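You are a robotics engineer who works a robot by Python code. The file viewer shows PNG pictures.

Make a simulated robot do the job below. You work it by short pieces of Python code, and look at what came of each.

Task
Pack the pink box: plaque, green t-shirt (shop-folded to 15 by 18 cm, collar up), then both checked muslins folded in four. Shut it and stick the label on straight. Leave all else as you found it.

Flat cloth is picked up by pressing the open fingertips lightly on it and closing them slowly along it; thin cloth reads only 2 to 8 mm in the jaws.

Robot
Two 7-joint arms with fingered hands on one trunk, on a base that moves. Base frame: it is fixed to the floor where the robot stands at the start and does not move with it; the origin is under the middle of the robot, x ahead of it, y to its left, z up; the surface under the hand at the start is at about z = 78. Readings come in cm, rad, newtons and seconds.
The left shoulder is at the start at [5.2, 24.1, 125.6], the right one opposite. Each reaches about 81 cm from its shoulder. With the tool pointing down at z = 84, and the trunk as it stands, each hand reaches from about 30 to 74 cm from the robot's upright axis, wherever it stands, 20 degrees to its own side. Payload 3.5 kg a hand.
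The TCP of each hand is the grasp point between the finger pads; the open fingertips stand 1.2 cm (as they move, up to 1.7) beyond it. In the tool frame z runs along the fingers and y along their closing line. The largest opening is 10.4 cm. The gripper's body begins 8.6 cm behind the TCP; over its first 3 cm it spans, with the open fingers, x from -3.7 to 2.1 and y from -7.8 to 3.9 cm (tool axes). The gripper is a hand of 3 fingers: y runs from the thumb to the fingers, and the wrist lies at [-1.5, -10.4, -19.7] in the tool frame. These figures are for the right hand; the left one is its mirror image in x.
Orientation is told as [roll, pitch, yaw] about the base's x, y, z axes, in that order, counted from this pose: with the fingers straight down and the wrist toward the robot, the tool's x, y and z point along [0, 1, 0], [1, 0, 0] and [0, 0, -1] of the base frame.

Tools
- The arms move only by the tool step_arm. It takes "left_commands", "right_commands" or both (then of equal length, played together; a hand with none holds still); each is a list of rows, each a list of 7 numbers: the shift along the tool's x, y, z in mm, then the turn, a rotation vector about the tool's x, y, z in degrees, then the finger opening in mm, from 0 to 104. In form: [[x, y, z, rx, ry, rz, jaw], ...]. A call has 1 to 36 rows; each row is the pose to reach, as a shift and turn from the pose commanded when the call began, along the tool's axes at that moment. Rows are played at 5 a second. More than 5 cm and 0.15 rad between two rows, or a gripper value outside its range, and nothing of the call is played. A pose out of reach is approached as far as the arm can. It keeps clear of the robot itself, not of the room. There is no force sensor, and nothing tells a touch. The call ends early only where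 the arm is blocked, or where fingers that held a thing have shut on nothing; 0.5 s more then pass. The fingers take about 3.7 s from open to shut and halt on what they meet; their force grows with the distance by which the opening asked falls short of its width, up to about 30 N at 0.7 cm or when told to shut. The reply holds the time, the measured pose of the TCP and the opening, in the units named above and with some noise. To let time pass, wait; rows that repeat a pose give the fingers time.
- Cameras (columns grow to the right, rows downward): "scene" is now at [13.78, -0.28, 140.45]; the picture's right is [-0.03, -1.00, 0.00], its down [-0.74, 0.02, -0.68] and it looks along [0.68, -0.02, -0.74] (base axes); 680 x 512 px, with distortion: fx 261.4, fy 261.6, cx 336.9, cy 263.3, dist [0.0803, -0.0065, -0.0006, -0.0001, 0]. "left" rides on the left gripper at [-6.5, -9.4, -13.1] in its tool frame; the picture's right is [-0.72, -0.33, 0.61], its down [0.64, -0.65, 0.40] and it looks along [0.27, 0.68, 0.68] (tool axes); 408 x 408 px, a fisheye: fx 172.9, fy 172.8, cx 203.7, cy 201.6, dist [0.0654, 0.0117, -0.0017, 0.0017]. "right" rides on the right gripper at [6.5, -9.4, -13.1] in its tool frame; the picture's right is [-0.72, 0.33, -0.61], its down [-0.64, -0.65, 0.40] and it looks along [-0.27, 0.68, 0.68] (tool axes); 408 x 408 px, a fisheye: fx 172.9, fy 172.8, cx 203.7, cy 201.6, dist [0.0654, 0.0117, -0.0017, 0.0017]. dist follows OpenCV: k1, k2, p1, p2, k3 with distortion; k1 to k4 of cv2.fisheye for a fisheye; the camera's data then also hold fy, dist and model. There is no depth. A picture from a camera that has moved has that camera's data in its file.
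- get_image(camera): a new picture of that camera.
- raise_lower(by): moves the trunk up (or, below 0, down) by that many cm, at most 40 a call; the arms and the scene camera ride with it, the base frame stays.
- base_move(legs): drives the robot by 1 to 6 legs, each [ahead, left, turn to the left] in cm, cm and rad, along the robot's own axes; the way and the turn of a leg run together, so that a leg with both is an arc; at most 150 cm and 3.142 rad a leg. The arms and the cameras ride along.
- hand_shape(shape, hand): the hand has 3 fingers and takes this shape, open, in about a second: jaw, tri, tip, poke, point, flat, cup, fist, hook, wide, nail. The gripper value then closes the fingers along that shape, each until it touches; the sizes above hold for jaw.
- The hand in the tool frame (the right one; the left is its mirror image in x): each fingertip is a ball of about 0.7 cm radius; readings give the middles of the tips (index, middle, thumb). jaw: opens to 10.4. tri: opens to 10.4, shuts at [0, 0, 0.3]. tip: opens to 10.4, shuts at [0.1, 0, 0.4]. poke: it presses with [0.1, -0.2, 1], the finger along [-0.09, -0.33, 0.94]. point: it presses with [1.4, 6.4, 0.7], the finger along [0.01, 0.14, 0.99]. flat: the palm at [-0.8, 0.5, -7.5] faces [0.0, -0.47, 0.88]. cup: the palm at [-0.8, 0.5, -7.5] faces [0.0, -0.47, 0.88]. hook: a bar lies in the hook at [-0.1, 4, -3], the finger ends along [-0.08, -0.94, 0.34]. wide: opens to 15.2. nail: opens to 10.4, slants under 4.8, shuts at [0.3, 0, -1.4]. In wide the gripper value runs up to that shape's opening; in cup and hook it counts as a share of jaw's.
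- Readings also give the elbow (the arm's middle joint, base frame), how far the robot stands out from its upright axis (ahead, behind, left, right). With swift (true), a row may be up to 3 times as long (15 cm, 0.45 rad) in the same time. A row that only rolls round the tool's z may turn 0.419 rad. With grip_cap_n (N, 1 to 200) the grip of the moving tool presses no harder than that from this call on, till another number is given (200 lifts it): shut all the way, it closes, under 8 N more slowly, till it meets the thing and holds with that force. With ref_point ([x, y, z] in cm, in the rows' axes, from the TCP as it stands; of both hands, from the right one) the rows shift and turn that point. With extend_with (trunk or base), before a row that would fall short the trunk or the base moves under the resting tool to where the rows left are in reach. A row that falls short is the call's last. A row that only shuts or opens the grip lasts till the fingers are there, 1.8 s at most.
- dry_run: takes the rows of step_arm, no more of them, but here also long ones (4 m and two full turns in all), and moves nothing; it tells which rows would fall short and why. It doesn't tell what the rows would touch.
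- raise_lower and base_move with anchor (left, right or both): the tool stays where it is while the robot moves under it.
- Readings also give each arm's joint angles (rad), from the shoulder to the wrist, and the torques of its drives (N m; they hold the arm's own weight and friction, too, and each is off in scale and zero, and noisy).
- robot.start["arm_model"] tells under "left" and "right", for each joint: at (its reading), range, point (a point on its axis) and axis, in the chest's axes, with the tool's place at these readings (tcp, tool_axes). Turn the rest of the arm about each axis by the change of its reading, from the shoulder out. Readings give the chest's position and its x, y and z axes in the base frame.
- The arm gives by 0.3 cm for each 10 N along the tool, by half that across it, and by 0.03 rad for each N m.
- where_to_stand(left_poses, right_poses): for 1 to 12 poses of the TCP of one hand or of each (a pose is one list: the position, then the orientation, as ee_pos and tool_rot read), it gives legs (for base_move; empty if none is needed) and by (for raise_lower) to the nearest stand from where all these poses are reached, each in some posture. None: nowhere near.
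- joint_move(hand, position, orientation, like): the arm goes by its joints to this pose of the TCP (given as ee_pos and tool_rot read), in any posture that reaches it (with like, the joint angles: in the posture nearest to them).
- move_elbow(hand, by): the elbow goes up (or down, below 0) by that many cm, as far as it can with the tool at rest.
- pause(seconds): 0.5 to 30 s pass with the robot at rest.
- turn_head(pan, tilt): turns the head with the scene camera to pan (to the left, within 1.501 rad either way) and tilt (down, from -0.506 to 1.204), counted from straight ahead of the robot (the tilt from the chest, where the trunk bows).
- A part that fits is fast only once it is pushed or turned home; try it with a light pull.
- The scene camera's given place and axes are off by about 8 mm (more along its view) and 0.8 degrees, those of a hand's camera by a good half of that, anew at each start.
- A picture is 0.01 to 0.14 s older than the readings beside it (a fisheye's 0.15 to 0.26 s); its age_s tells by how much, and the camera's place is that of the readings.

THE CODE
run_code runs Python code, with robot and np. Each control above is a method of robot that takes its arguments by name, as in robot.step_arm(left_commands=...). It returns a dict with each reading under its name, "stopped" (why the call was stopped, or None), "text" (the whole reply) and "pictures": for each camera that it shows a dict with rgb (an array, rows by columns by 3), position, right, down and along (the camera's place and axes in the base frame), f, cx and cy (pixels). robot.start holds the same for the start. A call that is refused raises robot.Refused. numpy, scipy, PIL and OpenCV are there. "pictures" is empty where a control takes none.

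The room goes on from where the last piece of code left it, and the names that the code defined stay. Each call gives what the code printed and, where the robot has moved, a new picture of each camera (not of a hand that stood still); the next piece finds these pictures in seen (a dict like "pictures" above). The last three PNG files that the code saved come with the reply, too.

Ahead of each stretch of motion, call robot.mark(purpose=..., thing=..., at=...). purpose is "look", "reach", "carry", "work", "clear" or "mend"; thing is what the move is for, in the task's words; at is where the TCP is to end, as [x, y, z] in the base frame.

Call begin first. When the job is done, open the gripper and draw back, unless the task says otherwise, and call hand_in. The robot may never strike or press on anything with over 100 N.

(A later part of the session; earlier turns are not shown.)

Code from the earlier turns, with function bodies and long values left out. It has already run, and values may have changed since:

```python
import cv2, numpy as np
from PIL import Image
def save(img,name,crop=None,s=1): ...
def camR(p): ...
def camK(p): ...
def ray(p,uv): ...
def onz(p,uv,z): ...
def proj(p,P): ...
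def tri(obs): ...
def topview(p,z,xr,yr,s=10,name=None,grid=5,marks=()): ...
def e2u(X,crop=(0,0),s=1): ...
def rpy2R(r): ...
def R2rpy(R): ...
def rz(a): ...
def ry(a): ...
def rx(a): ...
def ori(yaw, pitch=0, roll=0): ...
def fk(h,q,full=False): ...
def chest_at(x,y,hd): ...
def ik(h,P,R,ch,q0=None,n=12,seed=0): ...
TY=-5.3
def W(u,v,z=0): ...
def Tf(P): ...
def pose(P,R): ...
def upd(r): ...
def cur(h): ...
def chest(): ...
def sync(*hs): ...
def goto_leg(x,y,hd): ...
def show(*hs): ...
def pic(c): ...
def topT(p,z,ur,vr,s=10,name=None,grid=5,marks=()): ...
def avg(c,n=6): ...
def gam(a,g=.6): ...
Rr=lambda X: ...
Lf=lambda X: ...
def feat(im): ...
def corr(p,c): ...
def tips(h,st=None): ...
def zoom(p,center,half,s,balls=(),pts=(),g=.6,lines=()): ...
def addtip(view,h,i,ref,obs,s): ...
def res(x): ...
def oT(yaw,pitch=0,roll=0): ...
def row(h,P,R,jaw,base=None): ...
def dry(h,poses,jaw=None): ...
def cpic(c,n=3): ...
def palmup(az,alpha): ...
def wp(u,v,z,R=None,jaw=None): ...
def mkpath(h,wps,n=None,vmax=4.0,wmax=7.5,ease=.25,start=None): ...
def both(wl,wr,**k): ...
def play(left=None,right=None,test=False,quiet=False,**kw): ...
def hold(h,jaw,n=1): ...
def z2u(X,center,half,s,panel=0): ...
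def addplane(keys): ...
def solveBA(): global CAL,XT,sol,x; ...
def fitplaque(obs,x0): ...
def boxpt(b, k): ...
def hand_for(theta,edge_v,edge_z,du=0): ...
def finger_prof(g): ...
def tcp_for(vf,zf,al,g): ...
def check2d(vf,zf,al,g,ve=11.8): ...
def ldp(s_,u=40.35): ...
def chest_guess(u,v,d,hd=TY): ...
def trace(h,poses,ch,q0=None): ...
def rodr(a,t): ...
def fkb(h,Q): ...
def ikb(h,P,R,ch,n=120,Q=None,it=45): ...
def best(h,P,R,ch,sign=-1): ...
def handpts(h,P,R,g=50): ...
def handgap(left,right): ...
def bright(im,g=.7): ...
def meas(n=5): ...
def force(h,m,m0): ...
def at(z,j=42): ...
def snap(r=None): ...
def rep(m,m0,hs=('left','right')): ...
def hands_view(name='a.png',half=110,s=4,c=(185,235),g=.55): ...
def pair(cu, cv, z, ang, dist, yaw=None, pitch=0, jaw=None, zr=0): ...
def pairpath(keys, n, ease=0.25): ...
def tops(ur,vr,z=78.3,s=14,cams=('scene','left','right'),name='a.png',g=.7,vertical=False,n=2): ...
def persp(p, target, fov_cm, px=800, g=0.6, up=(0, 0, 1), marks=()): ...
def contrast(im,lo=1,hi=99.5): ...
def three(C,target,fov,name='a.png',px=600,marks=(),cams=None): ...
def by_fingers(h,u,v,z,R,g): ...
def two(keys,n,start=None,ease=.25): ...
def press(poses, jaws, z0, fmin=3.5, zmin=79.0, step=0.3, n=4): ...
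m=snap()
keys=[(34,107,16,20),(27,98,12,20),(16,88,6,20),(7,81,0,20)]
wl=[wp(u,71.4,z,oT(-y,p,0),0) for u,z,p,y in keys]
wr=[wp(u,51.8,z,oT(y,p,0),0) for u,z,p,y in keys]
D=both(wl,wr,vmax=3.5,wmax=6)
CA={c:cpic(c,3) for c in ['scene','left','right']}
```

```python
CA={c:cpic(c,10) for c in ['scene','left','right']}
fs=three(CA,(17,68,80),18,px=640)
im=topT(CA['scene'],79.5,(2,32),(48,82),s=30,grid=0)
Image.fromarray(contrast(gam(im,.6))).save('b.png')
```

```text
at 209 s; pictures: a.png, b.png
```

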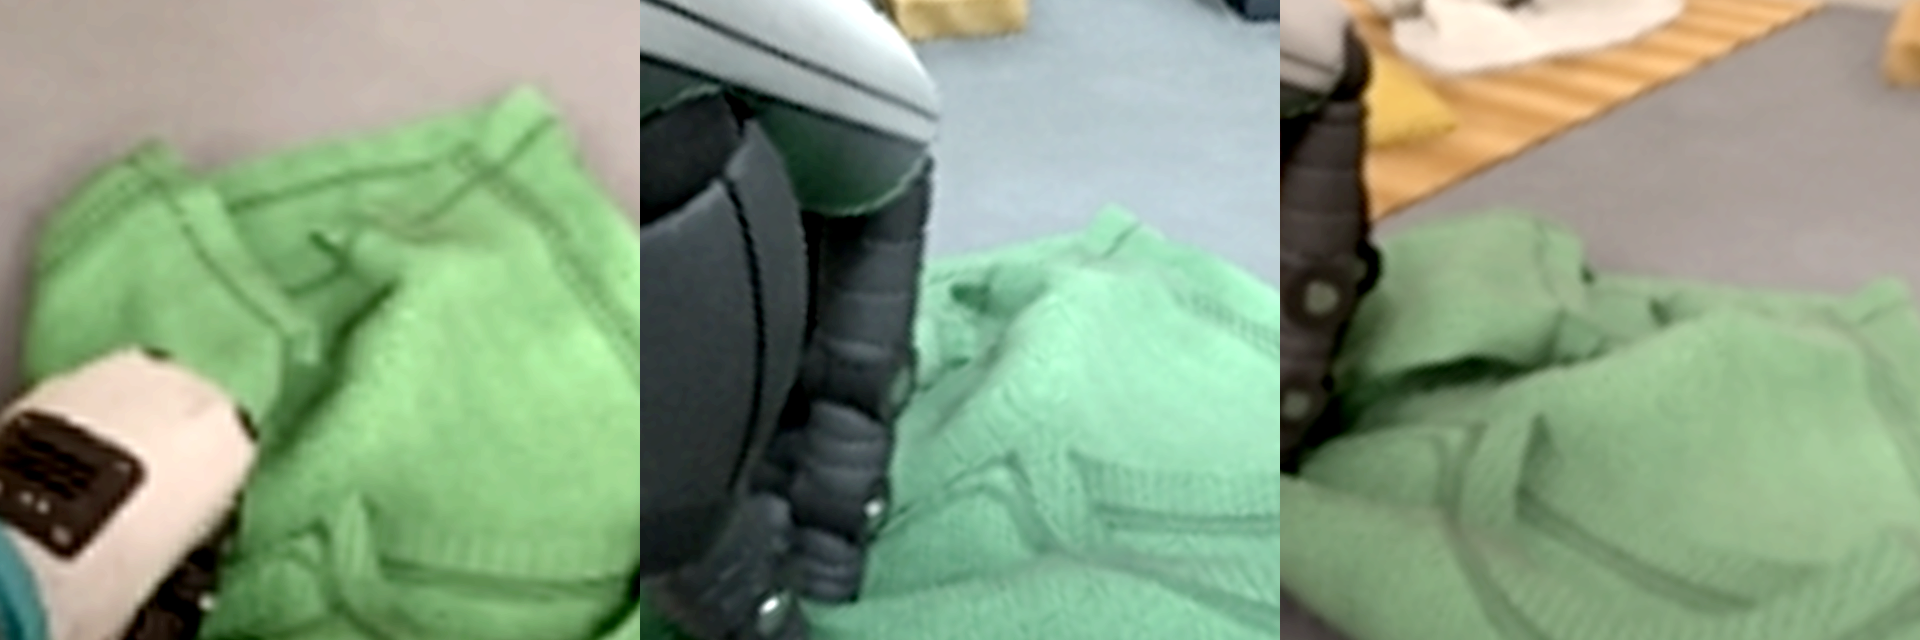

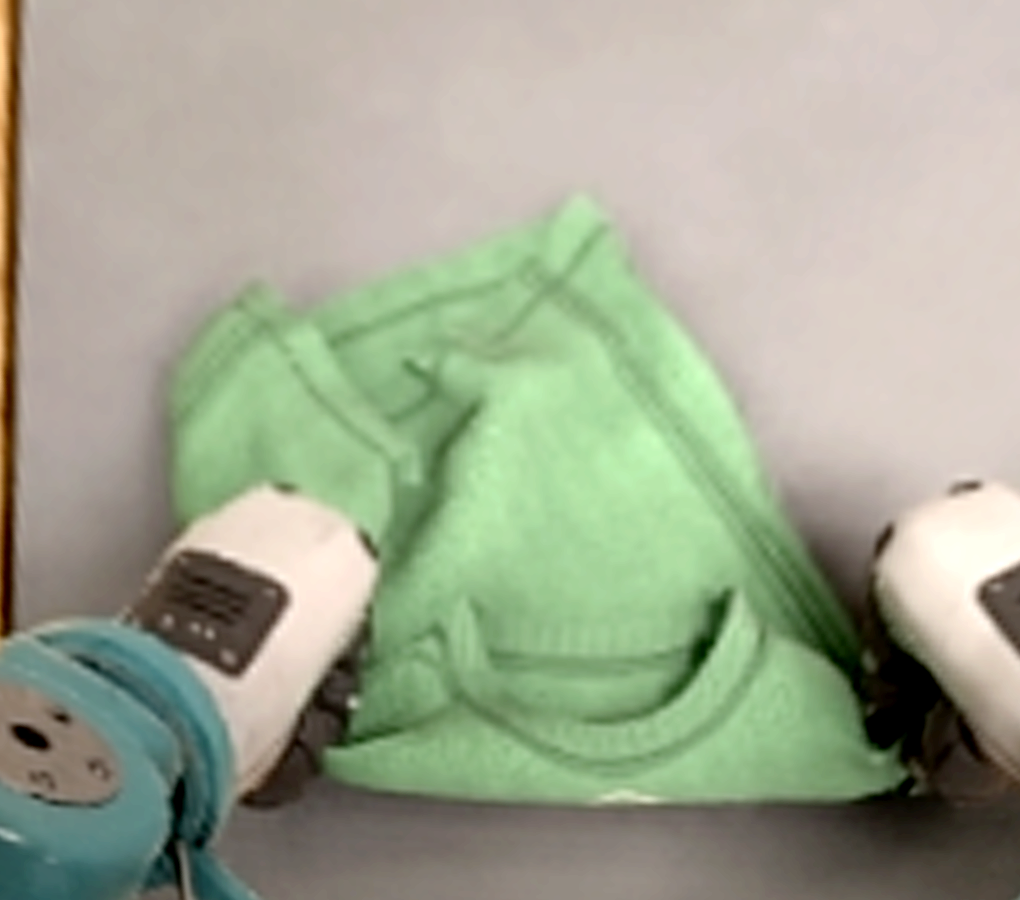

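```python
robot.mark(purpose='mend',thing='green t-shirt',at=[float(x) for x in W(24,67,87)])
play(right=hold('right',30),quiet=True)
pr=mkpath('right',[wp(8,51.8,86,oT(24,0,0),30),wp(16,58,89,oT(45,0,0),30),wp(24,67,87,oT(65,0,0),30)])
print(handgap(hold('left',0,len(pr)),pr))
if play(right=pr,test=True): play(right=pr)
CA={c:cpic(c,6) for c in ['scene','left','right']}
fs=three(CA,(17,66,80),24,px=640)
im=topT(CA['right'],79.5,(2,32),(48,82),s=30,grid=0)
Image.fromarray(contrast(gam(im,.6))).save('b.png')
```

```text
[ 9.3 10.  11.5 11.4 10.2  9.5  9.4 10.  10.7 10.8]
10 rows: every row is in reach
t 213.8 stopped None base [16.78, 49.97, -0.094] chest [19.63, 49.8, 126.14]
right T [24.05 67.01 86.98] err [ 0.05  0.01 -0.02] rpyT [-0.3  0.3 64.9] gap 3.0 q [1.042, 0.257, -1.271, 1.326, 1.077, -0.901, -0.19] elb [  4.  35. 109.]
at 214 s; pictures: scene, right, a.png, b.png
```

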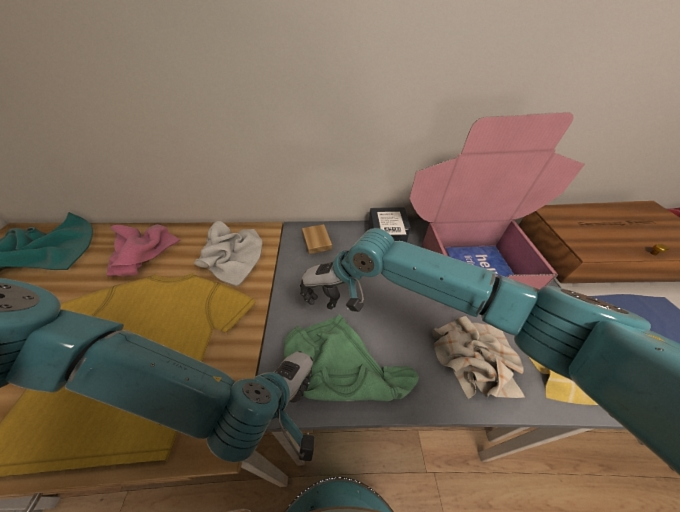

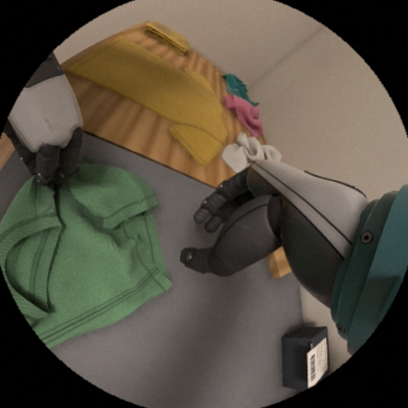

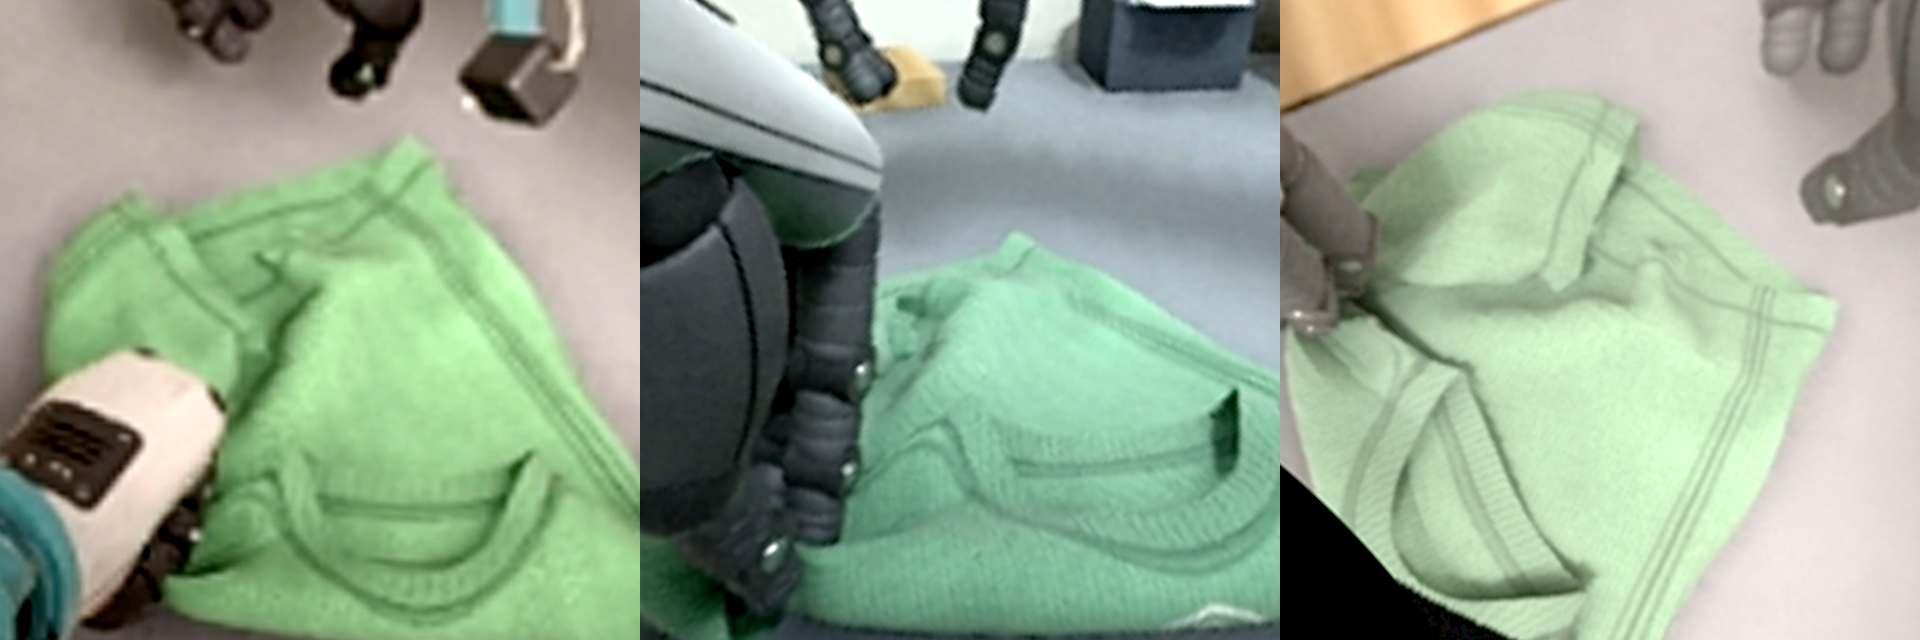

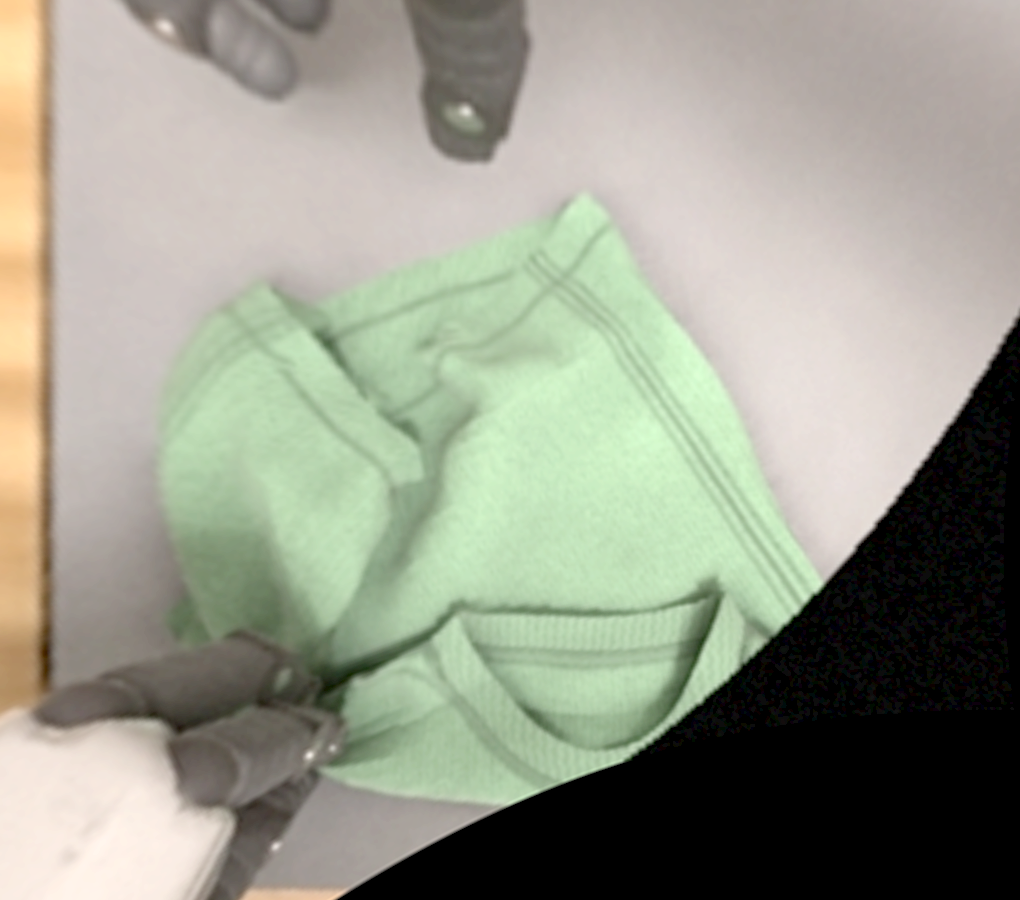

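```python
robot.mark(purpose='mend',thing='green t-shirt',at=[float(x) for x in W(20.6,74,84)])
play(left=hold('left',30),quiet=True)
D=both([wp(8,72,86,oT(-28,0,0),30),wp(14,75,88,oT(-60,0,0),28),wp(20.6,74.3,84,oT(-88,0,0),26)],[wp(23.5,64.5,86.5,oT(75,0,0),28),wp(22.2,63,84,oT(88,0,0),26)])
print(handgap(D['left'],D['right']))
if play(**D,test=True): play(**D)
CA={c:cpic(c,6) for c in ['scene','left','right']}
fs=three(CA,(16,68,80),26,px=640)
Image.fromarray(np.hstack([contrast(gam(topT(CA[c],79.3,(2,30),(54,82),s=30,grid=2),.6)) for c in ('left','right')])).save('b.png')
```

```text
[10.5  9.7  9.   8.8  7.8  6.7  5.7  4.6  3.3  2.   0.9  0.4  0.2]
13 rows: every row is in reach
t 220.1 stopped None base [16.79, 49.97, -0.094] chest [19.63, 49.81, 126.18]
left T [20.56 74.31 83.95] err [-0.04  0.01 -0.05] rpyT [  0.    0.1 -88.1] gap 2.58 q [1.239, 0.586, -1.672, 1.384, 1.848, -0.738, -1.002] elb [  3. 103. 115.]
right T [22.2  62.96 83.95] err [-0.   -0.04 -0.05] rpyT [-0.2  0.2 87.9] gap 2.67 q [1.025, 0.3, -1.265, 1.192, 1.463, -0.969, -0.887] elb [  3.  34. 109.]
at 220 s; pictures: scene, right, left, a.png, b.png
```

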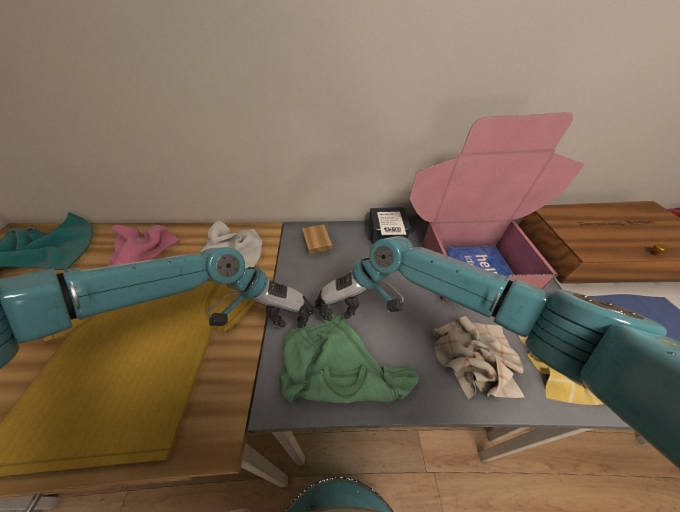

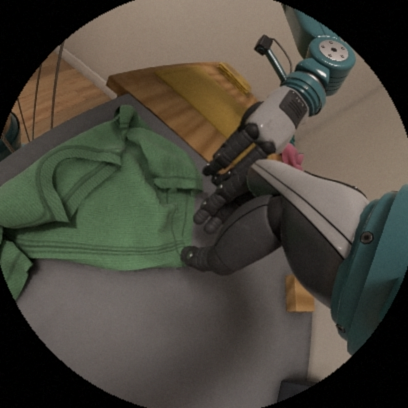

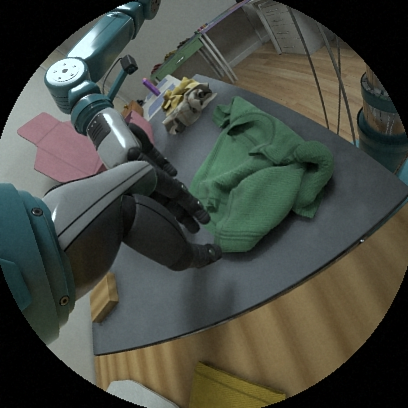

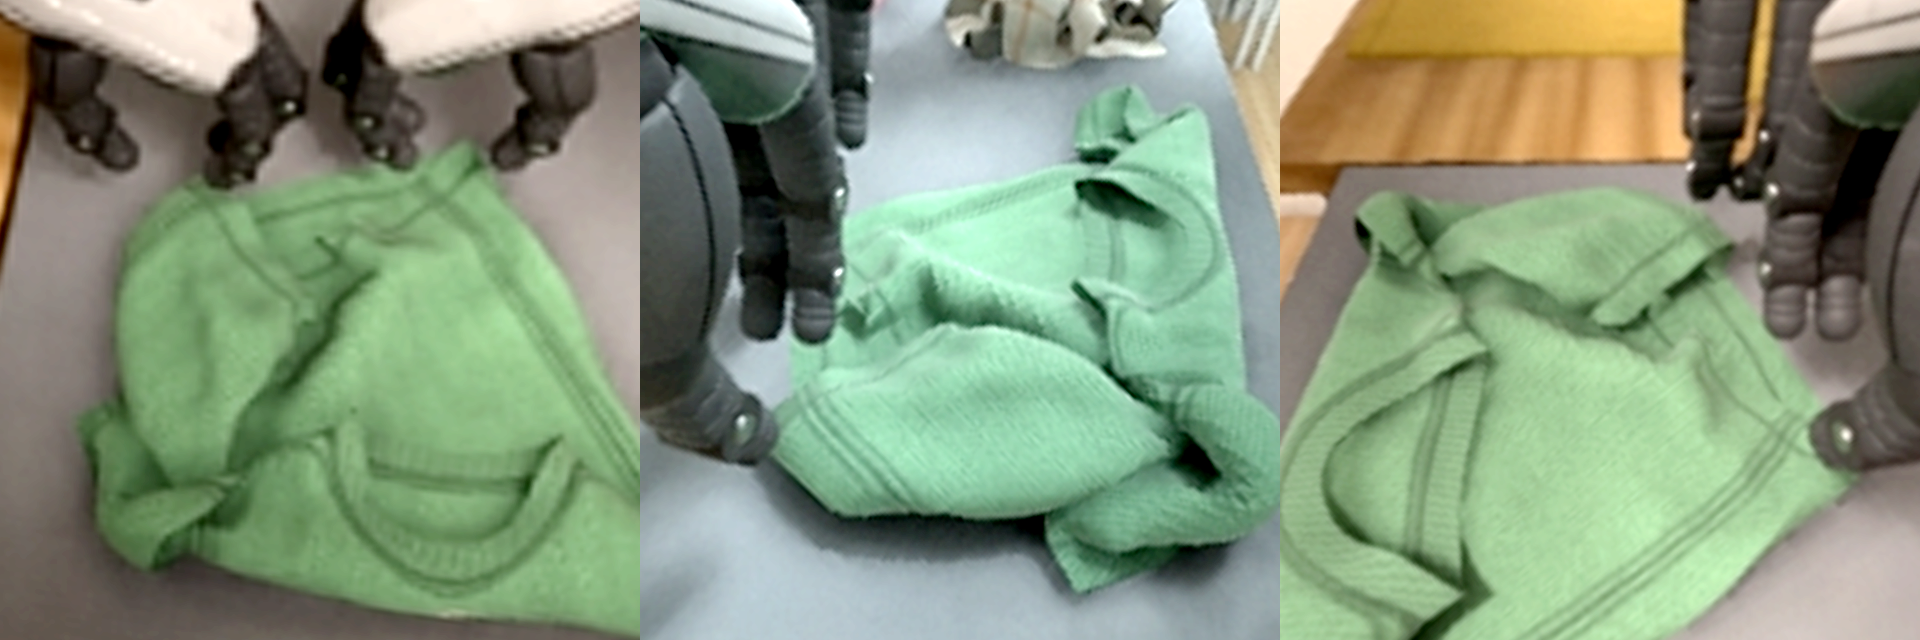

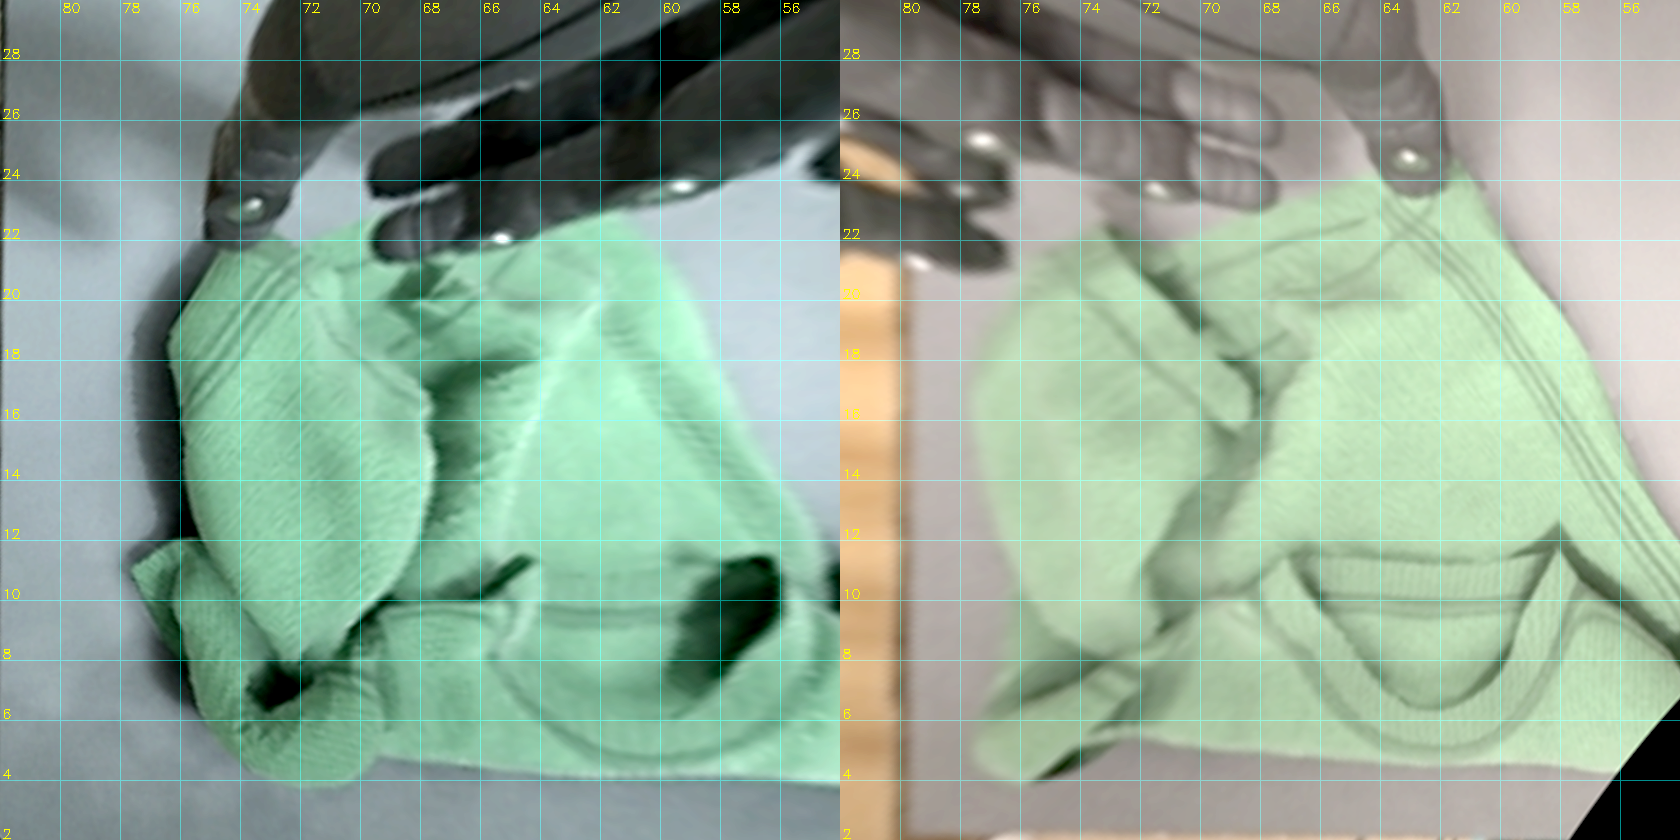

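```python
robot.mark(purpose='mend',thing='green t-shirt',at=[float(x) for x in W(20,73.7,79.3)])
press({'left':(20.0,73.7,oT(-88,0.5,0)),'right':(21.8,62.4,oT(88,1.2,0))},{'left':26,'right':26},{'left':79.4,'right':79.2},fmin=3,zmin=79.05,step=.25,n=4)
play(left=hold('left',0),right=hold('right',0))
CA={c:cpic(c,3) for c in ['scene','left','right']}
fs=three(CA,(20,68,80),22,px=640)
```

```text
left z 79.4 lag 0.03; right z 79.2 lag 0.15; 
left z 79.15 lag 0.16; right z 79.2 lag 0.15; 
t 224.2 stopped None base [16.79, 49.97, -0.094] chest [19.57, 49.79, 126.19]
left T [20.02 73.56 79.36] err [ 0.02 -0.14  0.21] rpyT [  0.1  -0.5 -88.1] gap 0.0 q [1.129, 0.52, -1.642, 1.258, 1.855, -0.7, -1.108] elb [  3. 101. 112.]
right T [21.87 62.39 79.39] err [ 0.07 -0.01  0.19] rpyT [-0.3 -1.  88.3] gap 0.0 q [0.946, 0.26, -1.239, 1.049, 1.499, -0.915, -1.058] elb [  2.  35. 107.]
at 224 s; pictures: scene, right, left, a.png
```

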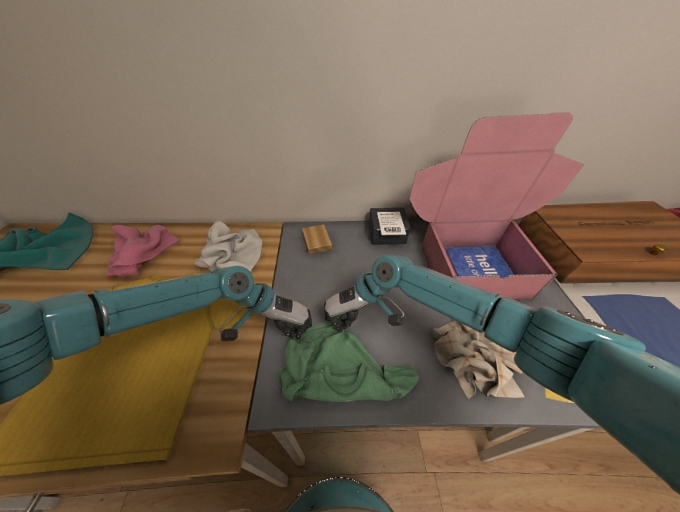

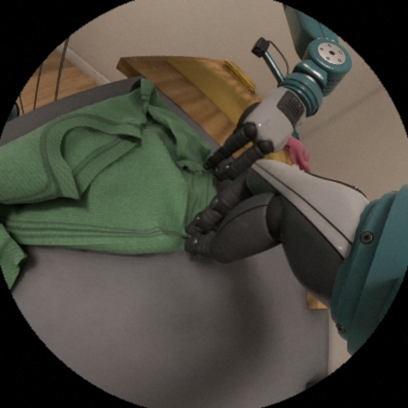

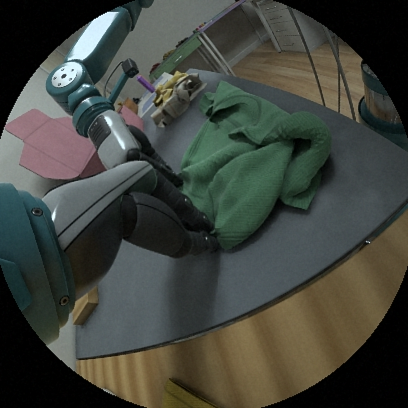

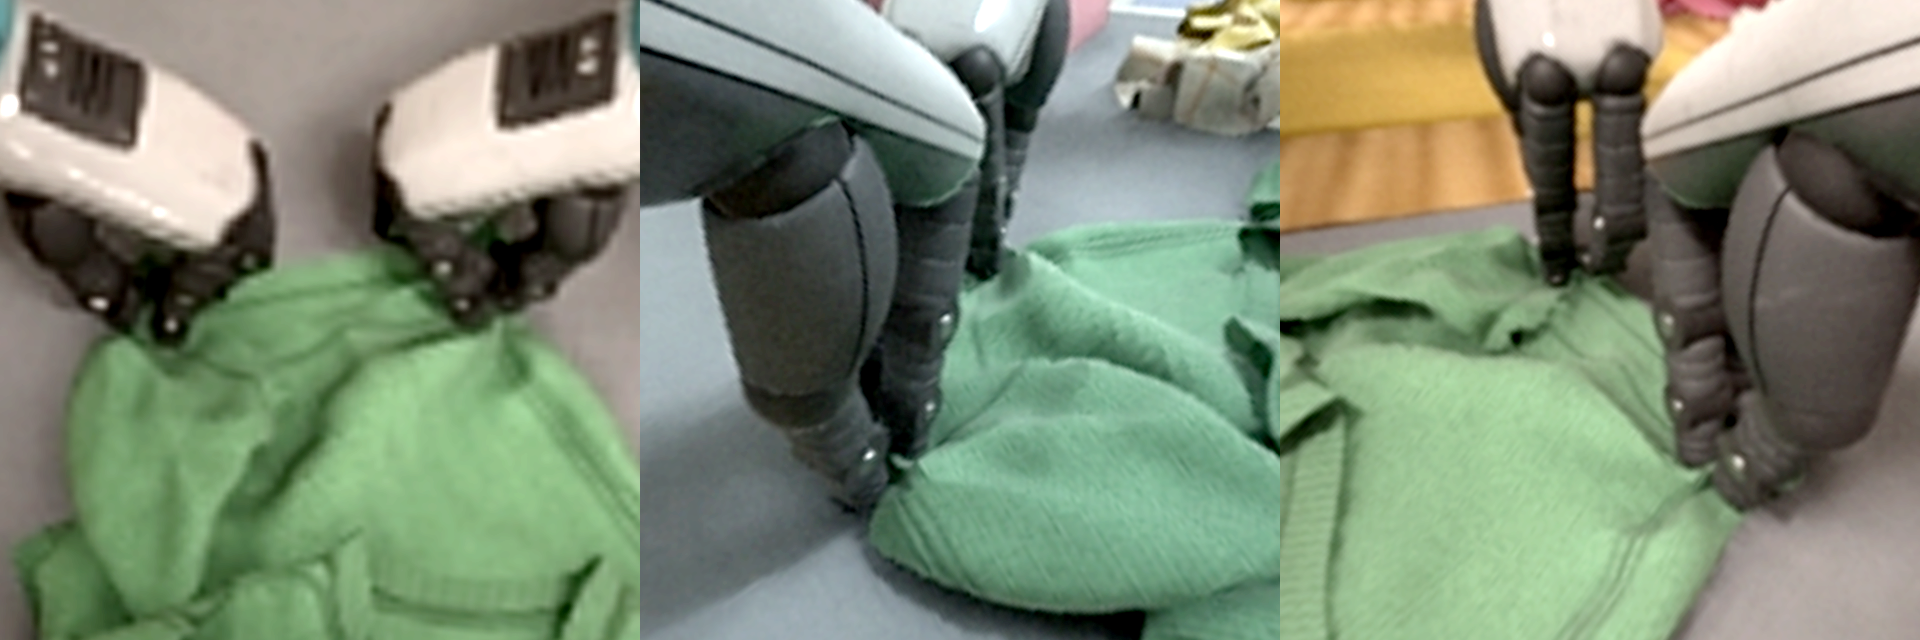

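```python
robot.mark(purpose='mend',thing='green t-shirt',at=[float(x) for x in W(20,70.5,115)])
D=both([wp(20,73.7,85,oT(-84,0,0),0),wp(19,72,100,oT(-70,0,0),0),wp(20,70.5,115,oT(-58,0,0),0)],[wp(21.5,61.8,85,oT(84,0,0),0),wp(19.5,57.5,100,oT(70,0,0),0),wp(20,53.5,115,oT(58,0,0),0)],vmax=3.5)
print(handgap(D['left'],D['right']))
if play(**D,test=True): play(**D)
CA={c:cpic(c,3) for c in ['scene','left','right']}
fs=three(CA,(20,62,100),46,px=640)
```

```text
[0.4 0.4 0.6 0.9 1.4 2.  2.6 3.3 3.9 4.6 5.2 5.8 6.3 6.6 6.7]
15 rows: every row is in reach
t 227.8 stopped None base [16.79, 49.97, -0.094] chest [19.63, 49.8, 126.13]
left T [ 19.92  70.46 114.97] err [-0.08 -0.04 -0.03] rpyT [  0.    0.1 -58.1] gap 0.0 q [1.92, 0.684, -1.606, 1.89, 1.662, -1.002, 0.241] elb [  4. 105. 132.]
right T [ 20.05  53.55 115.08] err [0.05 0.05 0.08] rpyT [-0.3  0.1 58.2] gap 0.0 q [1.454, 0.71, -1.002, 1.909, 1.478, -1.393, 0.117] elb [  3.  22. 122.]
at 229 s; pictures: scene, right, left, a.png
```

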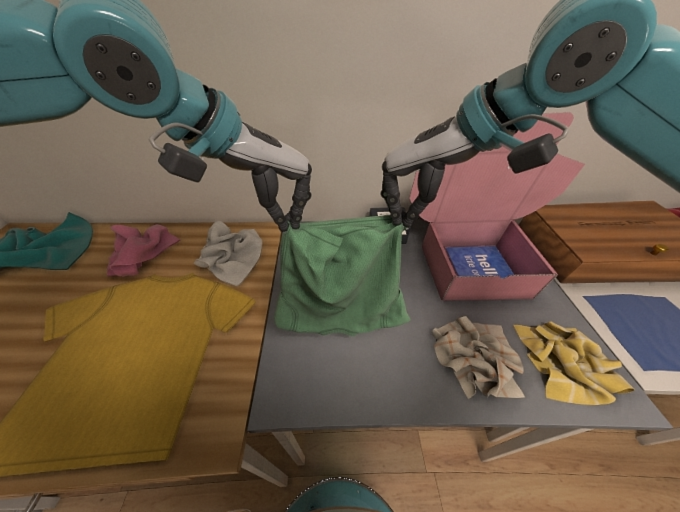

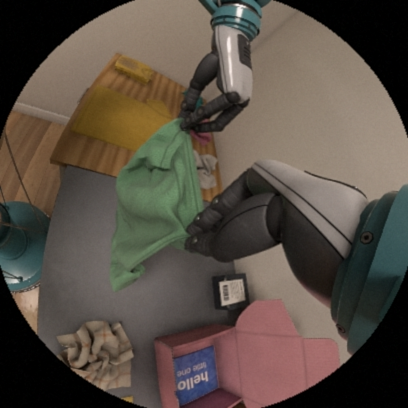

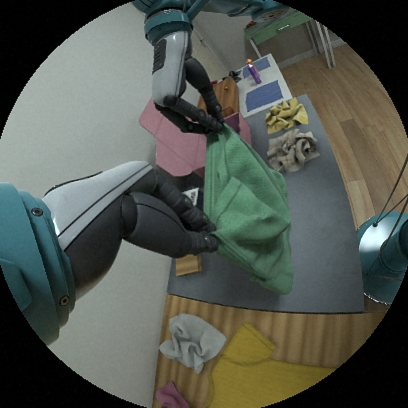

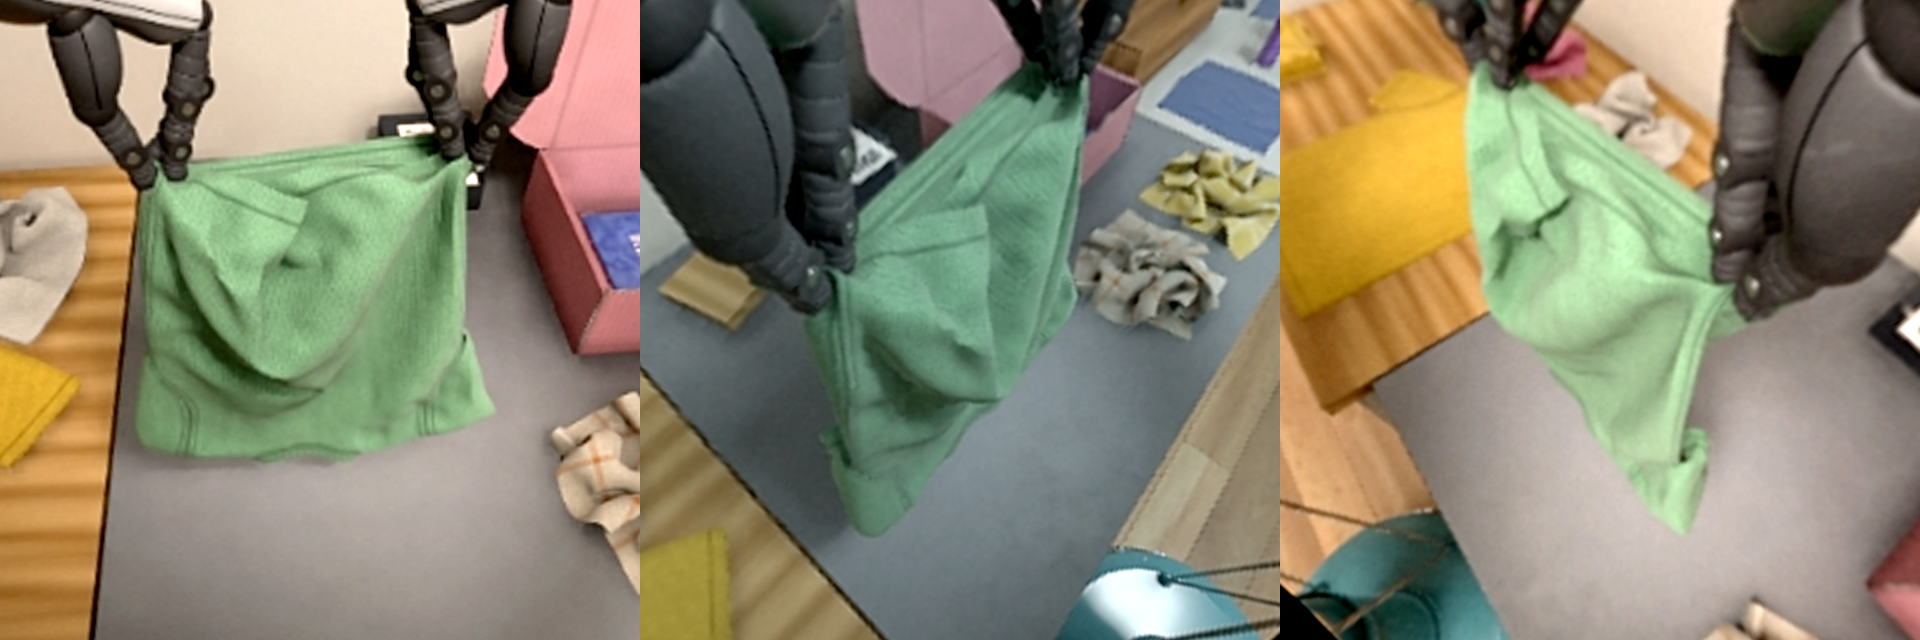

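```python
CA={c:cpic(c,8) for c in ['scene','left','right']}
fs=three(CA,(20,74,87),22,px=640)
fs2=three(CA,(20,50,87),22,name='b.png',px=640)
fs3=three(CA,(20,62,110),26,name='c.png',px=640)
```

```text
at 229 s; pictures: a.png, b.png, c.png
```

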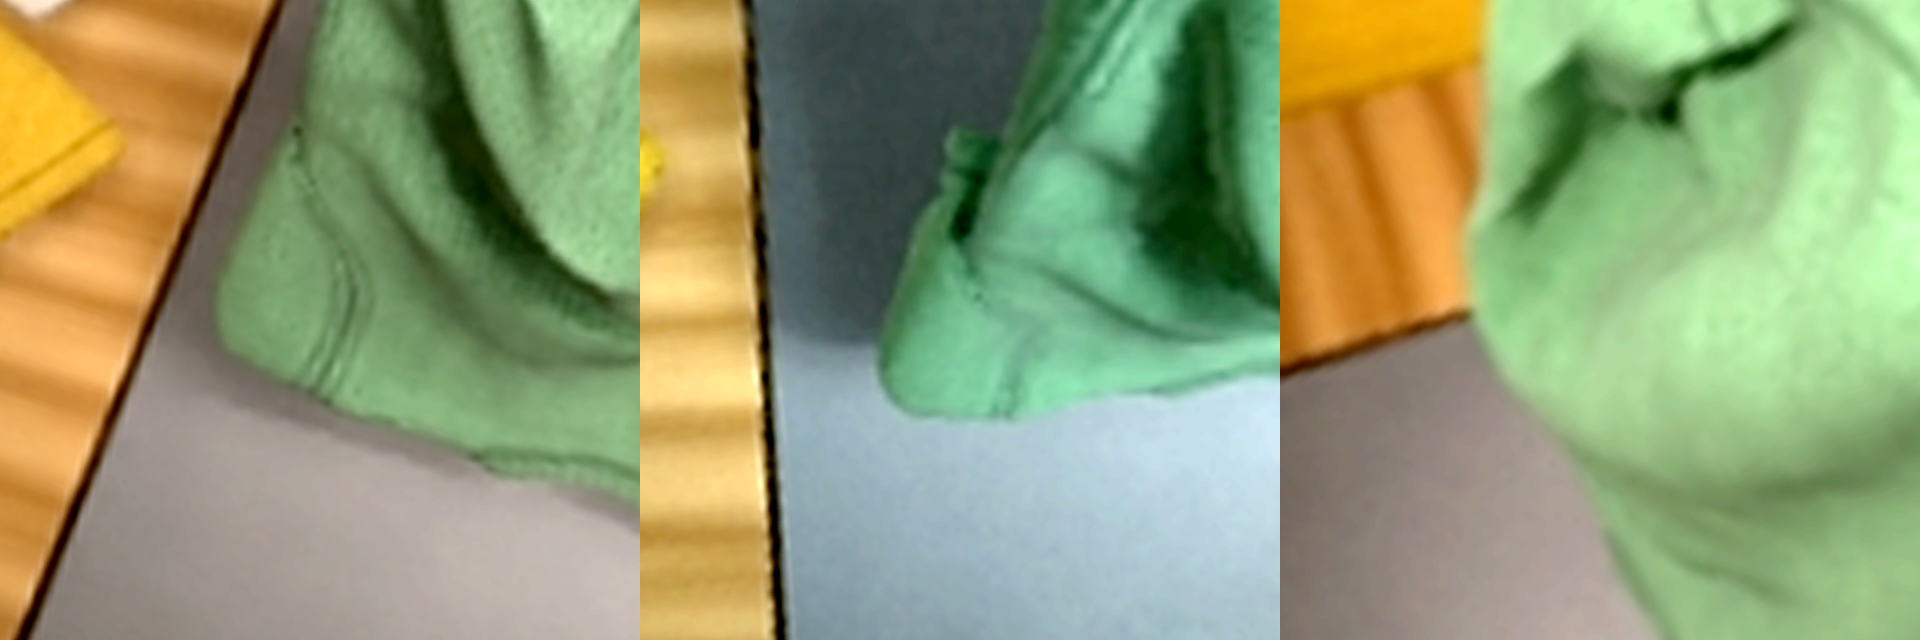

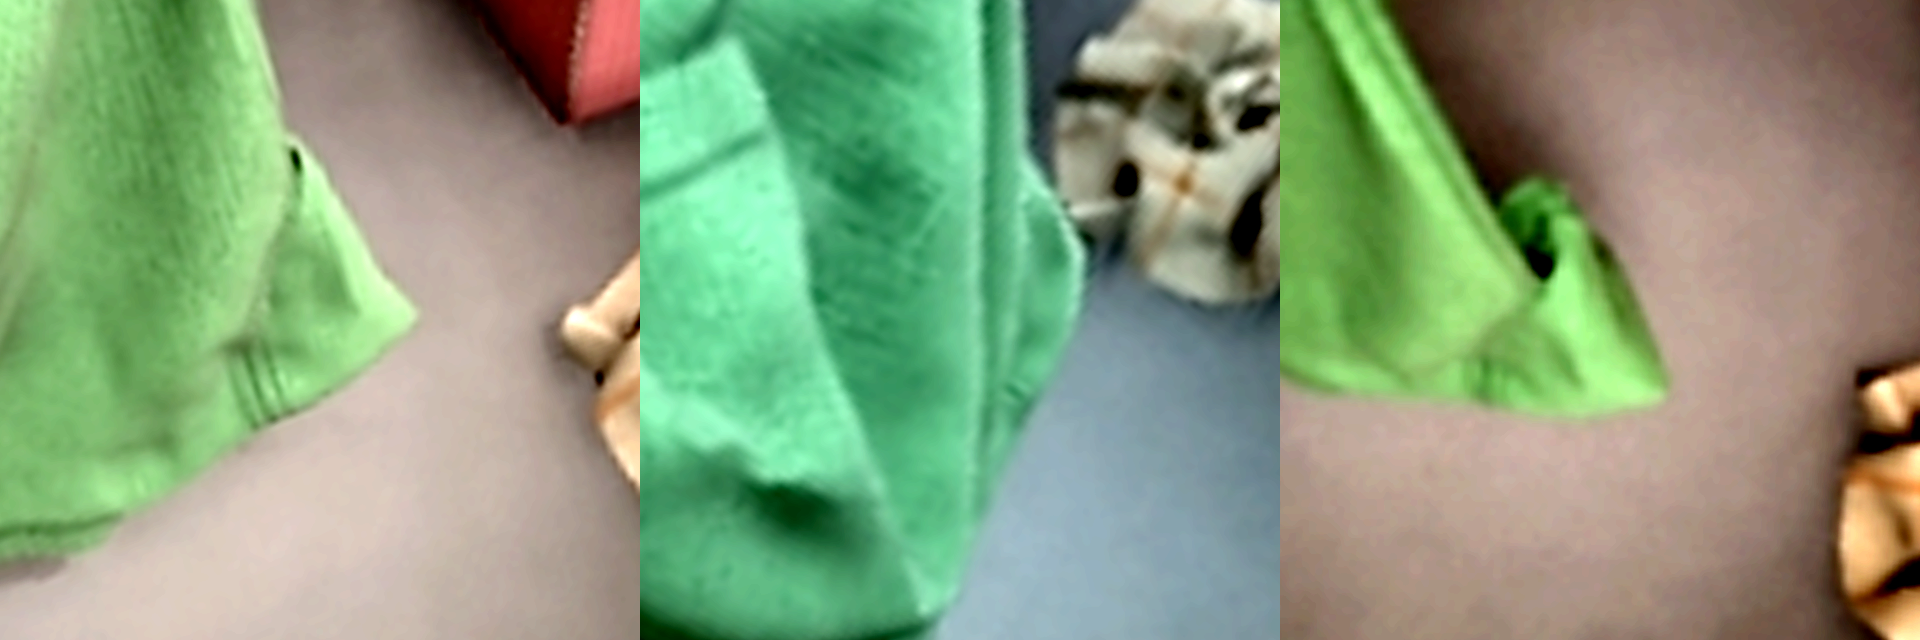

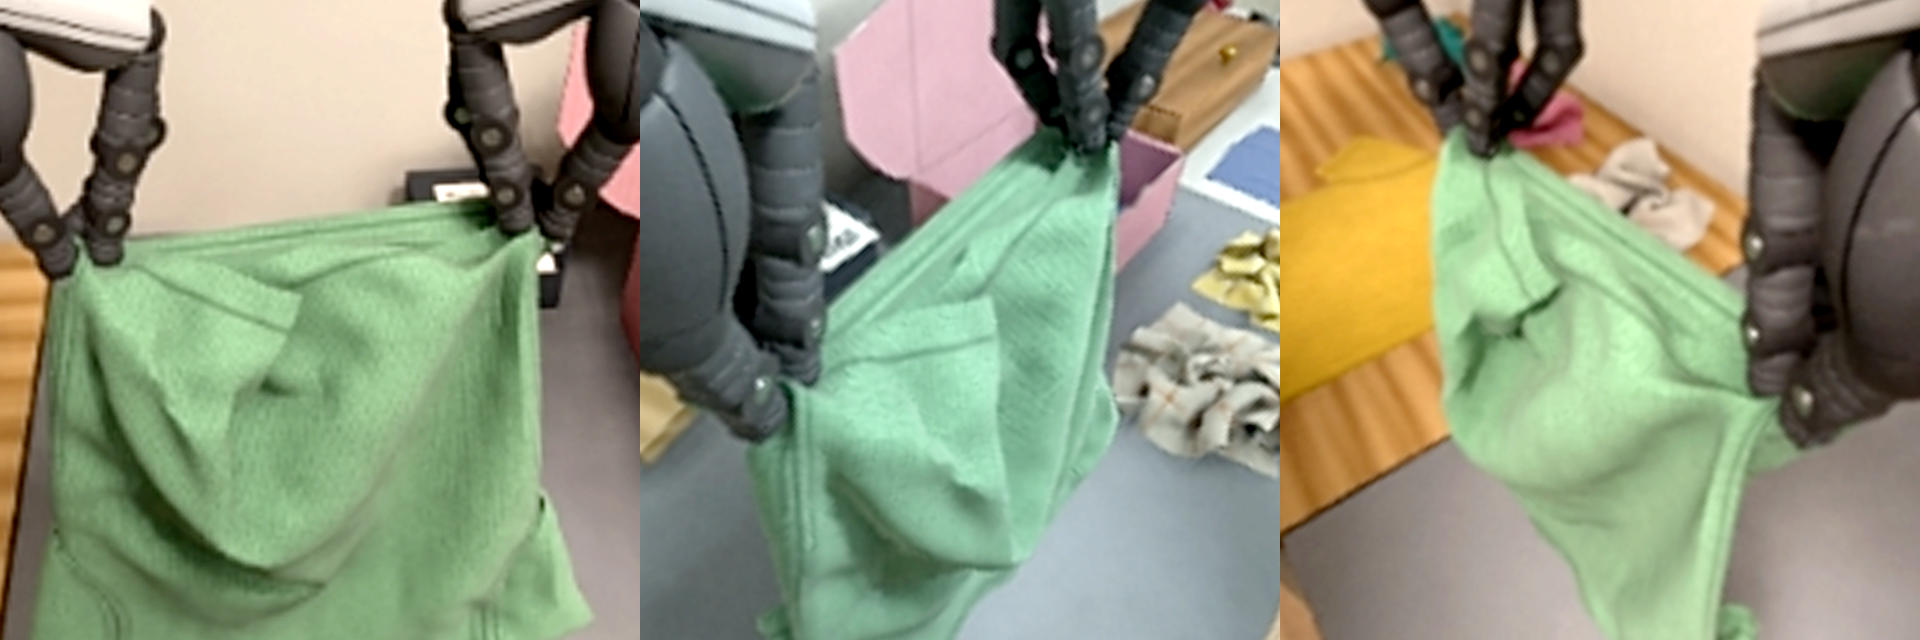

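```python
def laypath(u0,yaw1=50,p1=8):
    keys=[(u0+6,114,58,0),(u0,111.5,60,0),(u0+5,106,58,0),(u0+20,93,54,3),(u0+33,80.6,yaw1,p1)]
    wl=[wp(u,70.5,z,oT(-y,p,0),0) for u,z,y,p in keys]; wr=[wp(u,53.5,z,oT(y,p,0),0) for u,z,y,p in keys]
    return both(wl,wr,vmax=3.2,wmax=6)
for u0 in (2,4):
  for y,p in ((58,0),(50,8),(40,10)):
    print(u0,y,p,end=' '); play(**laypath(u0,y,p),test=True)
```

```text
2 58 0 27 rows: left hand would fall short: row 9, 10 (row 9: joint 4 at its end (1 is at the shoulder); short by 1.7 cm and 0.0 rad; another posture of the arm reaches the last pose; with extend_with the robot looks for a place from which the rows are in reach) | right hand would fall short: row 9, 10, 11 (row 9: joint 4 at its end (1 is at the shoulder); short by 2.6 cm and 0.017 rad; another posture of the arm reaches the last pose; with extend_with the robot looks for a place from which the rows are in reach)
2 50 8 27 rows: left hand would fall short: row 9, 10 (row 9: joint 4 at its end (1 is at the shoulder); short by 1.7 cm and 0.0 rad; another posture of the arm reaches the last pose; with extend_with the robot looks for a place from which the rows are in reach) | right hand would fall short: row 9, 10, 11 (row 9: joint 4 at its end (1 is at the shoulder); short by 2.6 cm and 0.017 rad; another posture of the arm reaches the last pose; with extend_with the robot looks for a place from which the rows are in reach)
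2 40 10 27 rows: left hand would fall short: row 9, 10 (row 9: joint 4 at its end (1 is at the shoulder); short by 1.7 cm and 0.0 rad; another posture of the arm reaches the last pose; with extend_with the robot looks for a place from which the rows are in reach) | right hand would fall short: row 9, 10, 11 (row 9: joint 4 at its end (1 is at the shoulder); short by 2.6 cm and 0.017 rad; another posture of the arm reaches the last pose; with extend_with the robot looks for a place from which the rows are in reach)
4 58 0 26 rows: left hand would fall short: row 24, 25, 26 (row 24: the arm is stretched; short by 0.8 cm and 0.0 rad; the last pose is in reach with the trunk moved by -10.0 cm; with extend_with the robot looks for a place from which the rows are in reach) | right hand would fall short: row 9, 24, 25, 26 (row 9: joint 4 at its end (1 is at the shoulder); short by 2.1 cm and 0.0 rad; the last pose is in reach with the trunk moved by -10.0 cm; with extend_with the robot looks for a place from which the rows are in reach)
4 50 8 26 rows: right hand would fall short: row 9 (row 9: joint 4 at its end (1 is at the shoulder); short by 2.1 cm and 0.0 rad; another posture of the arm reaches the last pose; with extend_with the robot looks for a place from which the rows are in reach)
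4 40 10 26 rows: right hand would fall short: row 9 (row 9: joint 4 at its end (1 is at the shoulder); short by 2.1 cm and 0.0 rad; another posture of the arm reaches the last pose; with extend_with the robot looks for a place from which the rows are in reach)
at 229 s; pictures: scene
```

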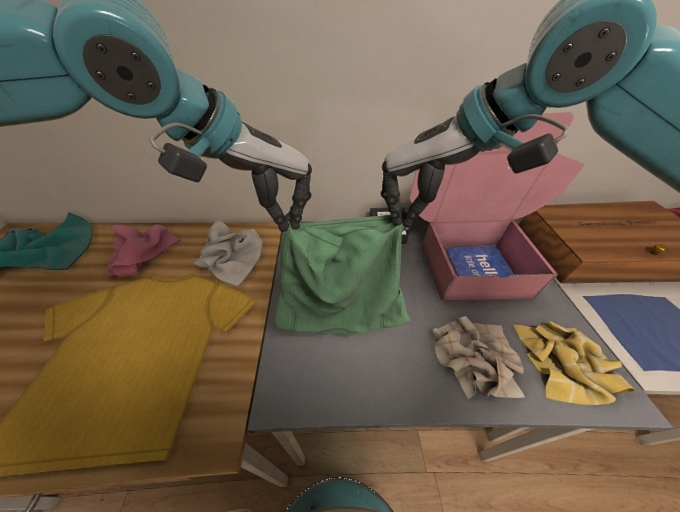

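```python
def tilt(R,a): return rz(TY)@ry(-a)@rz(-TY)@R
def laypath(u0):
    keys=[(u0+7,114,58,-10),(u0,111.5,60,-20),(u0+5,106,58,-15),(u0+20,93,54,0),(u0+33,80.6,48,10)]
    wl=[wp(u,70.5,z,tilt(oT(-y),p),0) for u,z,y,p in keys]; wr=[wp(u,53.5,z,tilt(oT(y),p),0) for u,z,y,p in keys]
    return both(wl,wr,vmax=3.2,wmax=6)
D=laypath(3); print(handgap(D['left'],D['right']).min())
robot.mark(purpose='mend',thing='green t-shirt',at=[float(x) for x in W(36,70.5,80.6)])
if play(**D,test=True):
    play(**D)
    CA={c:cpic(c,3) for c in ['scene','left','right']}
    fs=three(CA,(20,62,79),46,px=640)
```

```text
6.5
27 rows: every row is in reach
t 235.1 stopped None base [16.79, 49.97, -0.094] chest [19.66, 49.8, 126.01]
left T [35.92 70.46 80.56] err [-0.08 -0.04 -0.04] rpyT [  7.5  -6.8 -48.5] gap 0.0 q [1.236, 0.222, -1.805, 0.822, 1.504, -0.283, -0.232] elb [  6.  92. 113.]
right T [36.01 53.57 80.65] err [0.01 0.07 0.05] rpyT [-7.5 -6.6 48.5] gap 0.0 q [1.002, 0.297, -1.189, 0.855, 1.239, -0.531, -0.534] elb [  3.  34. 109.]
at 235 s; pictures: scene, right, left, a.png
```

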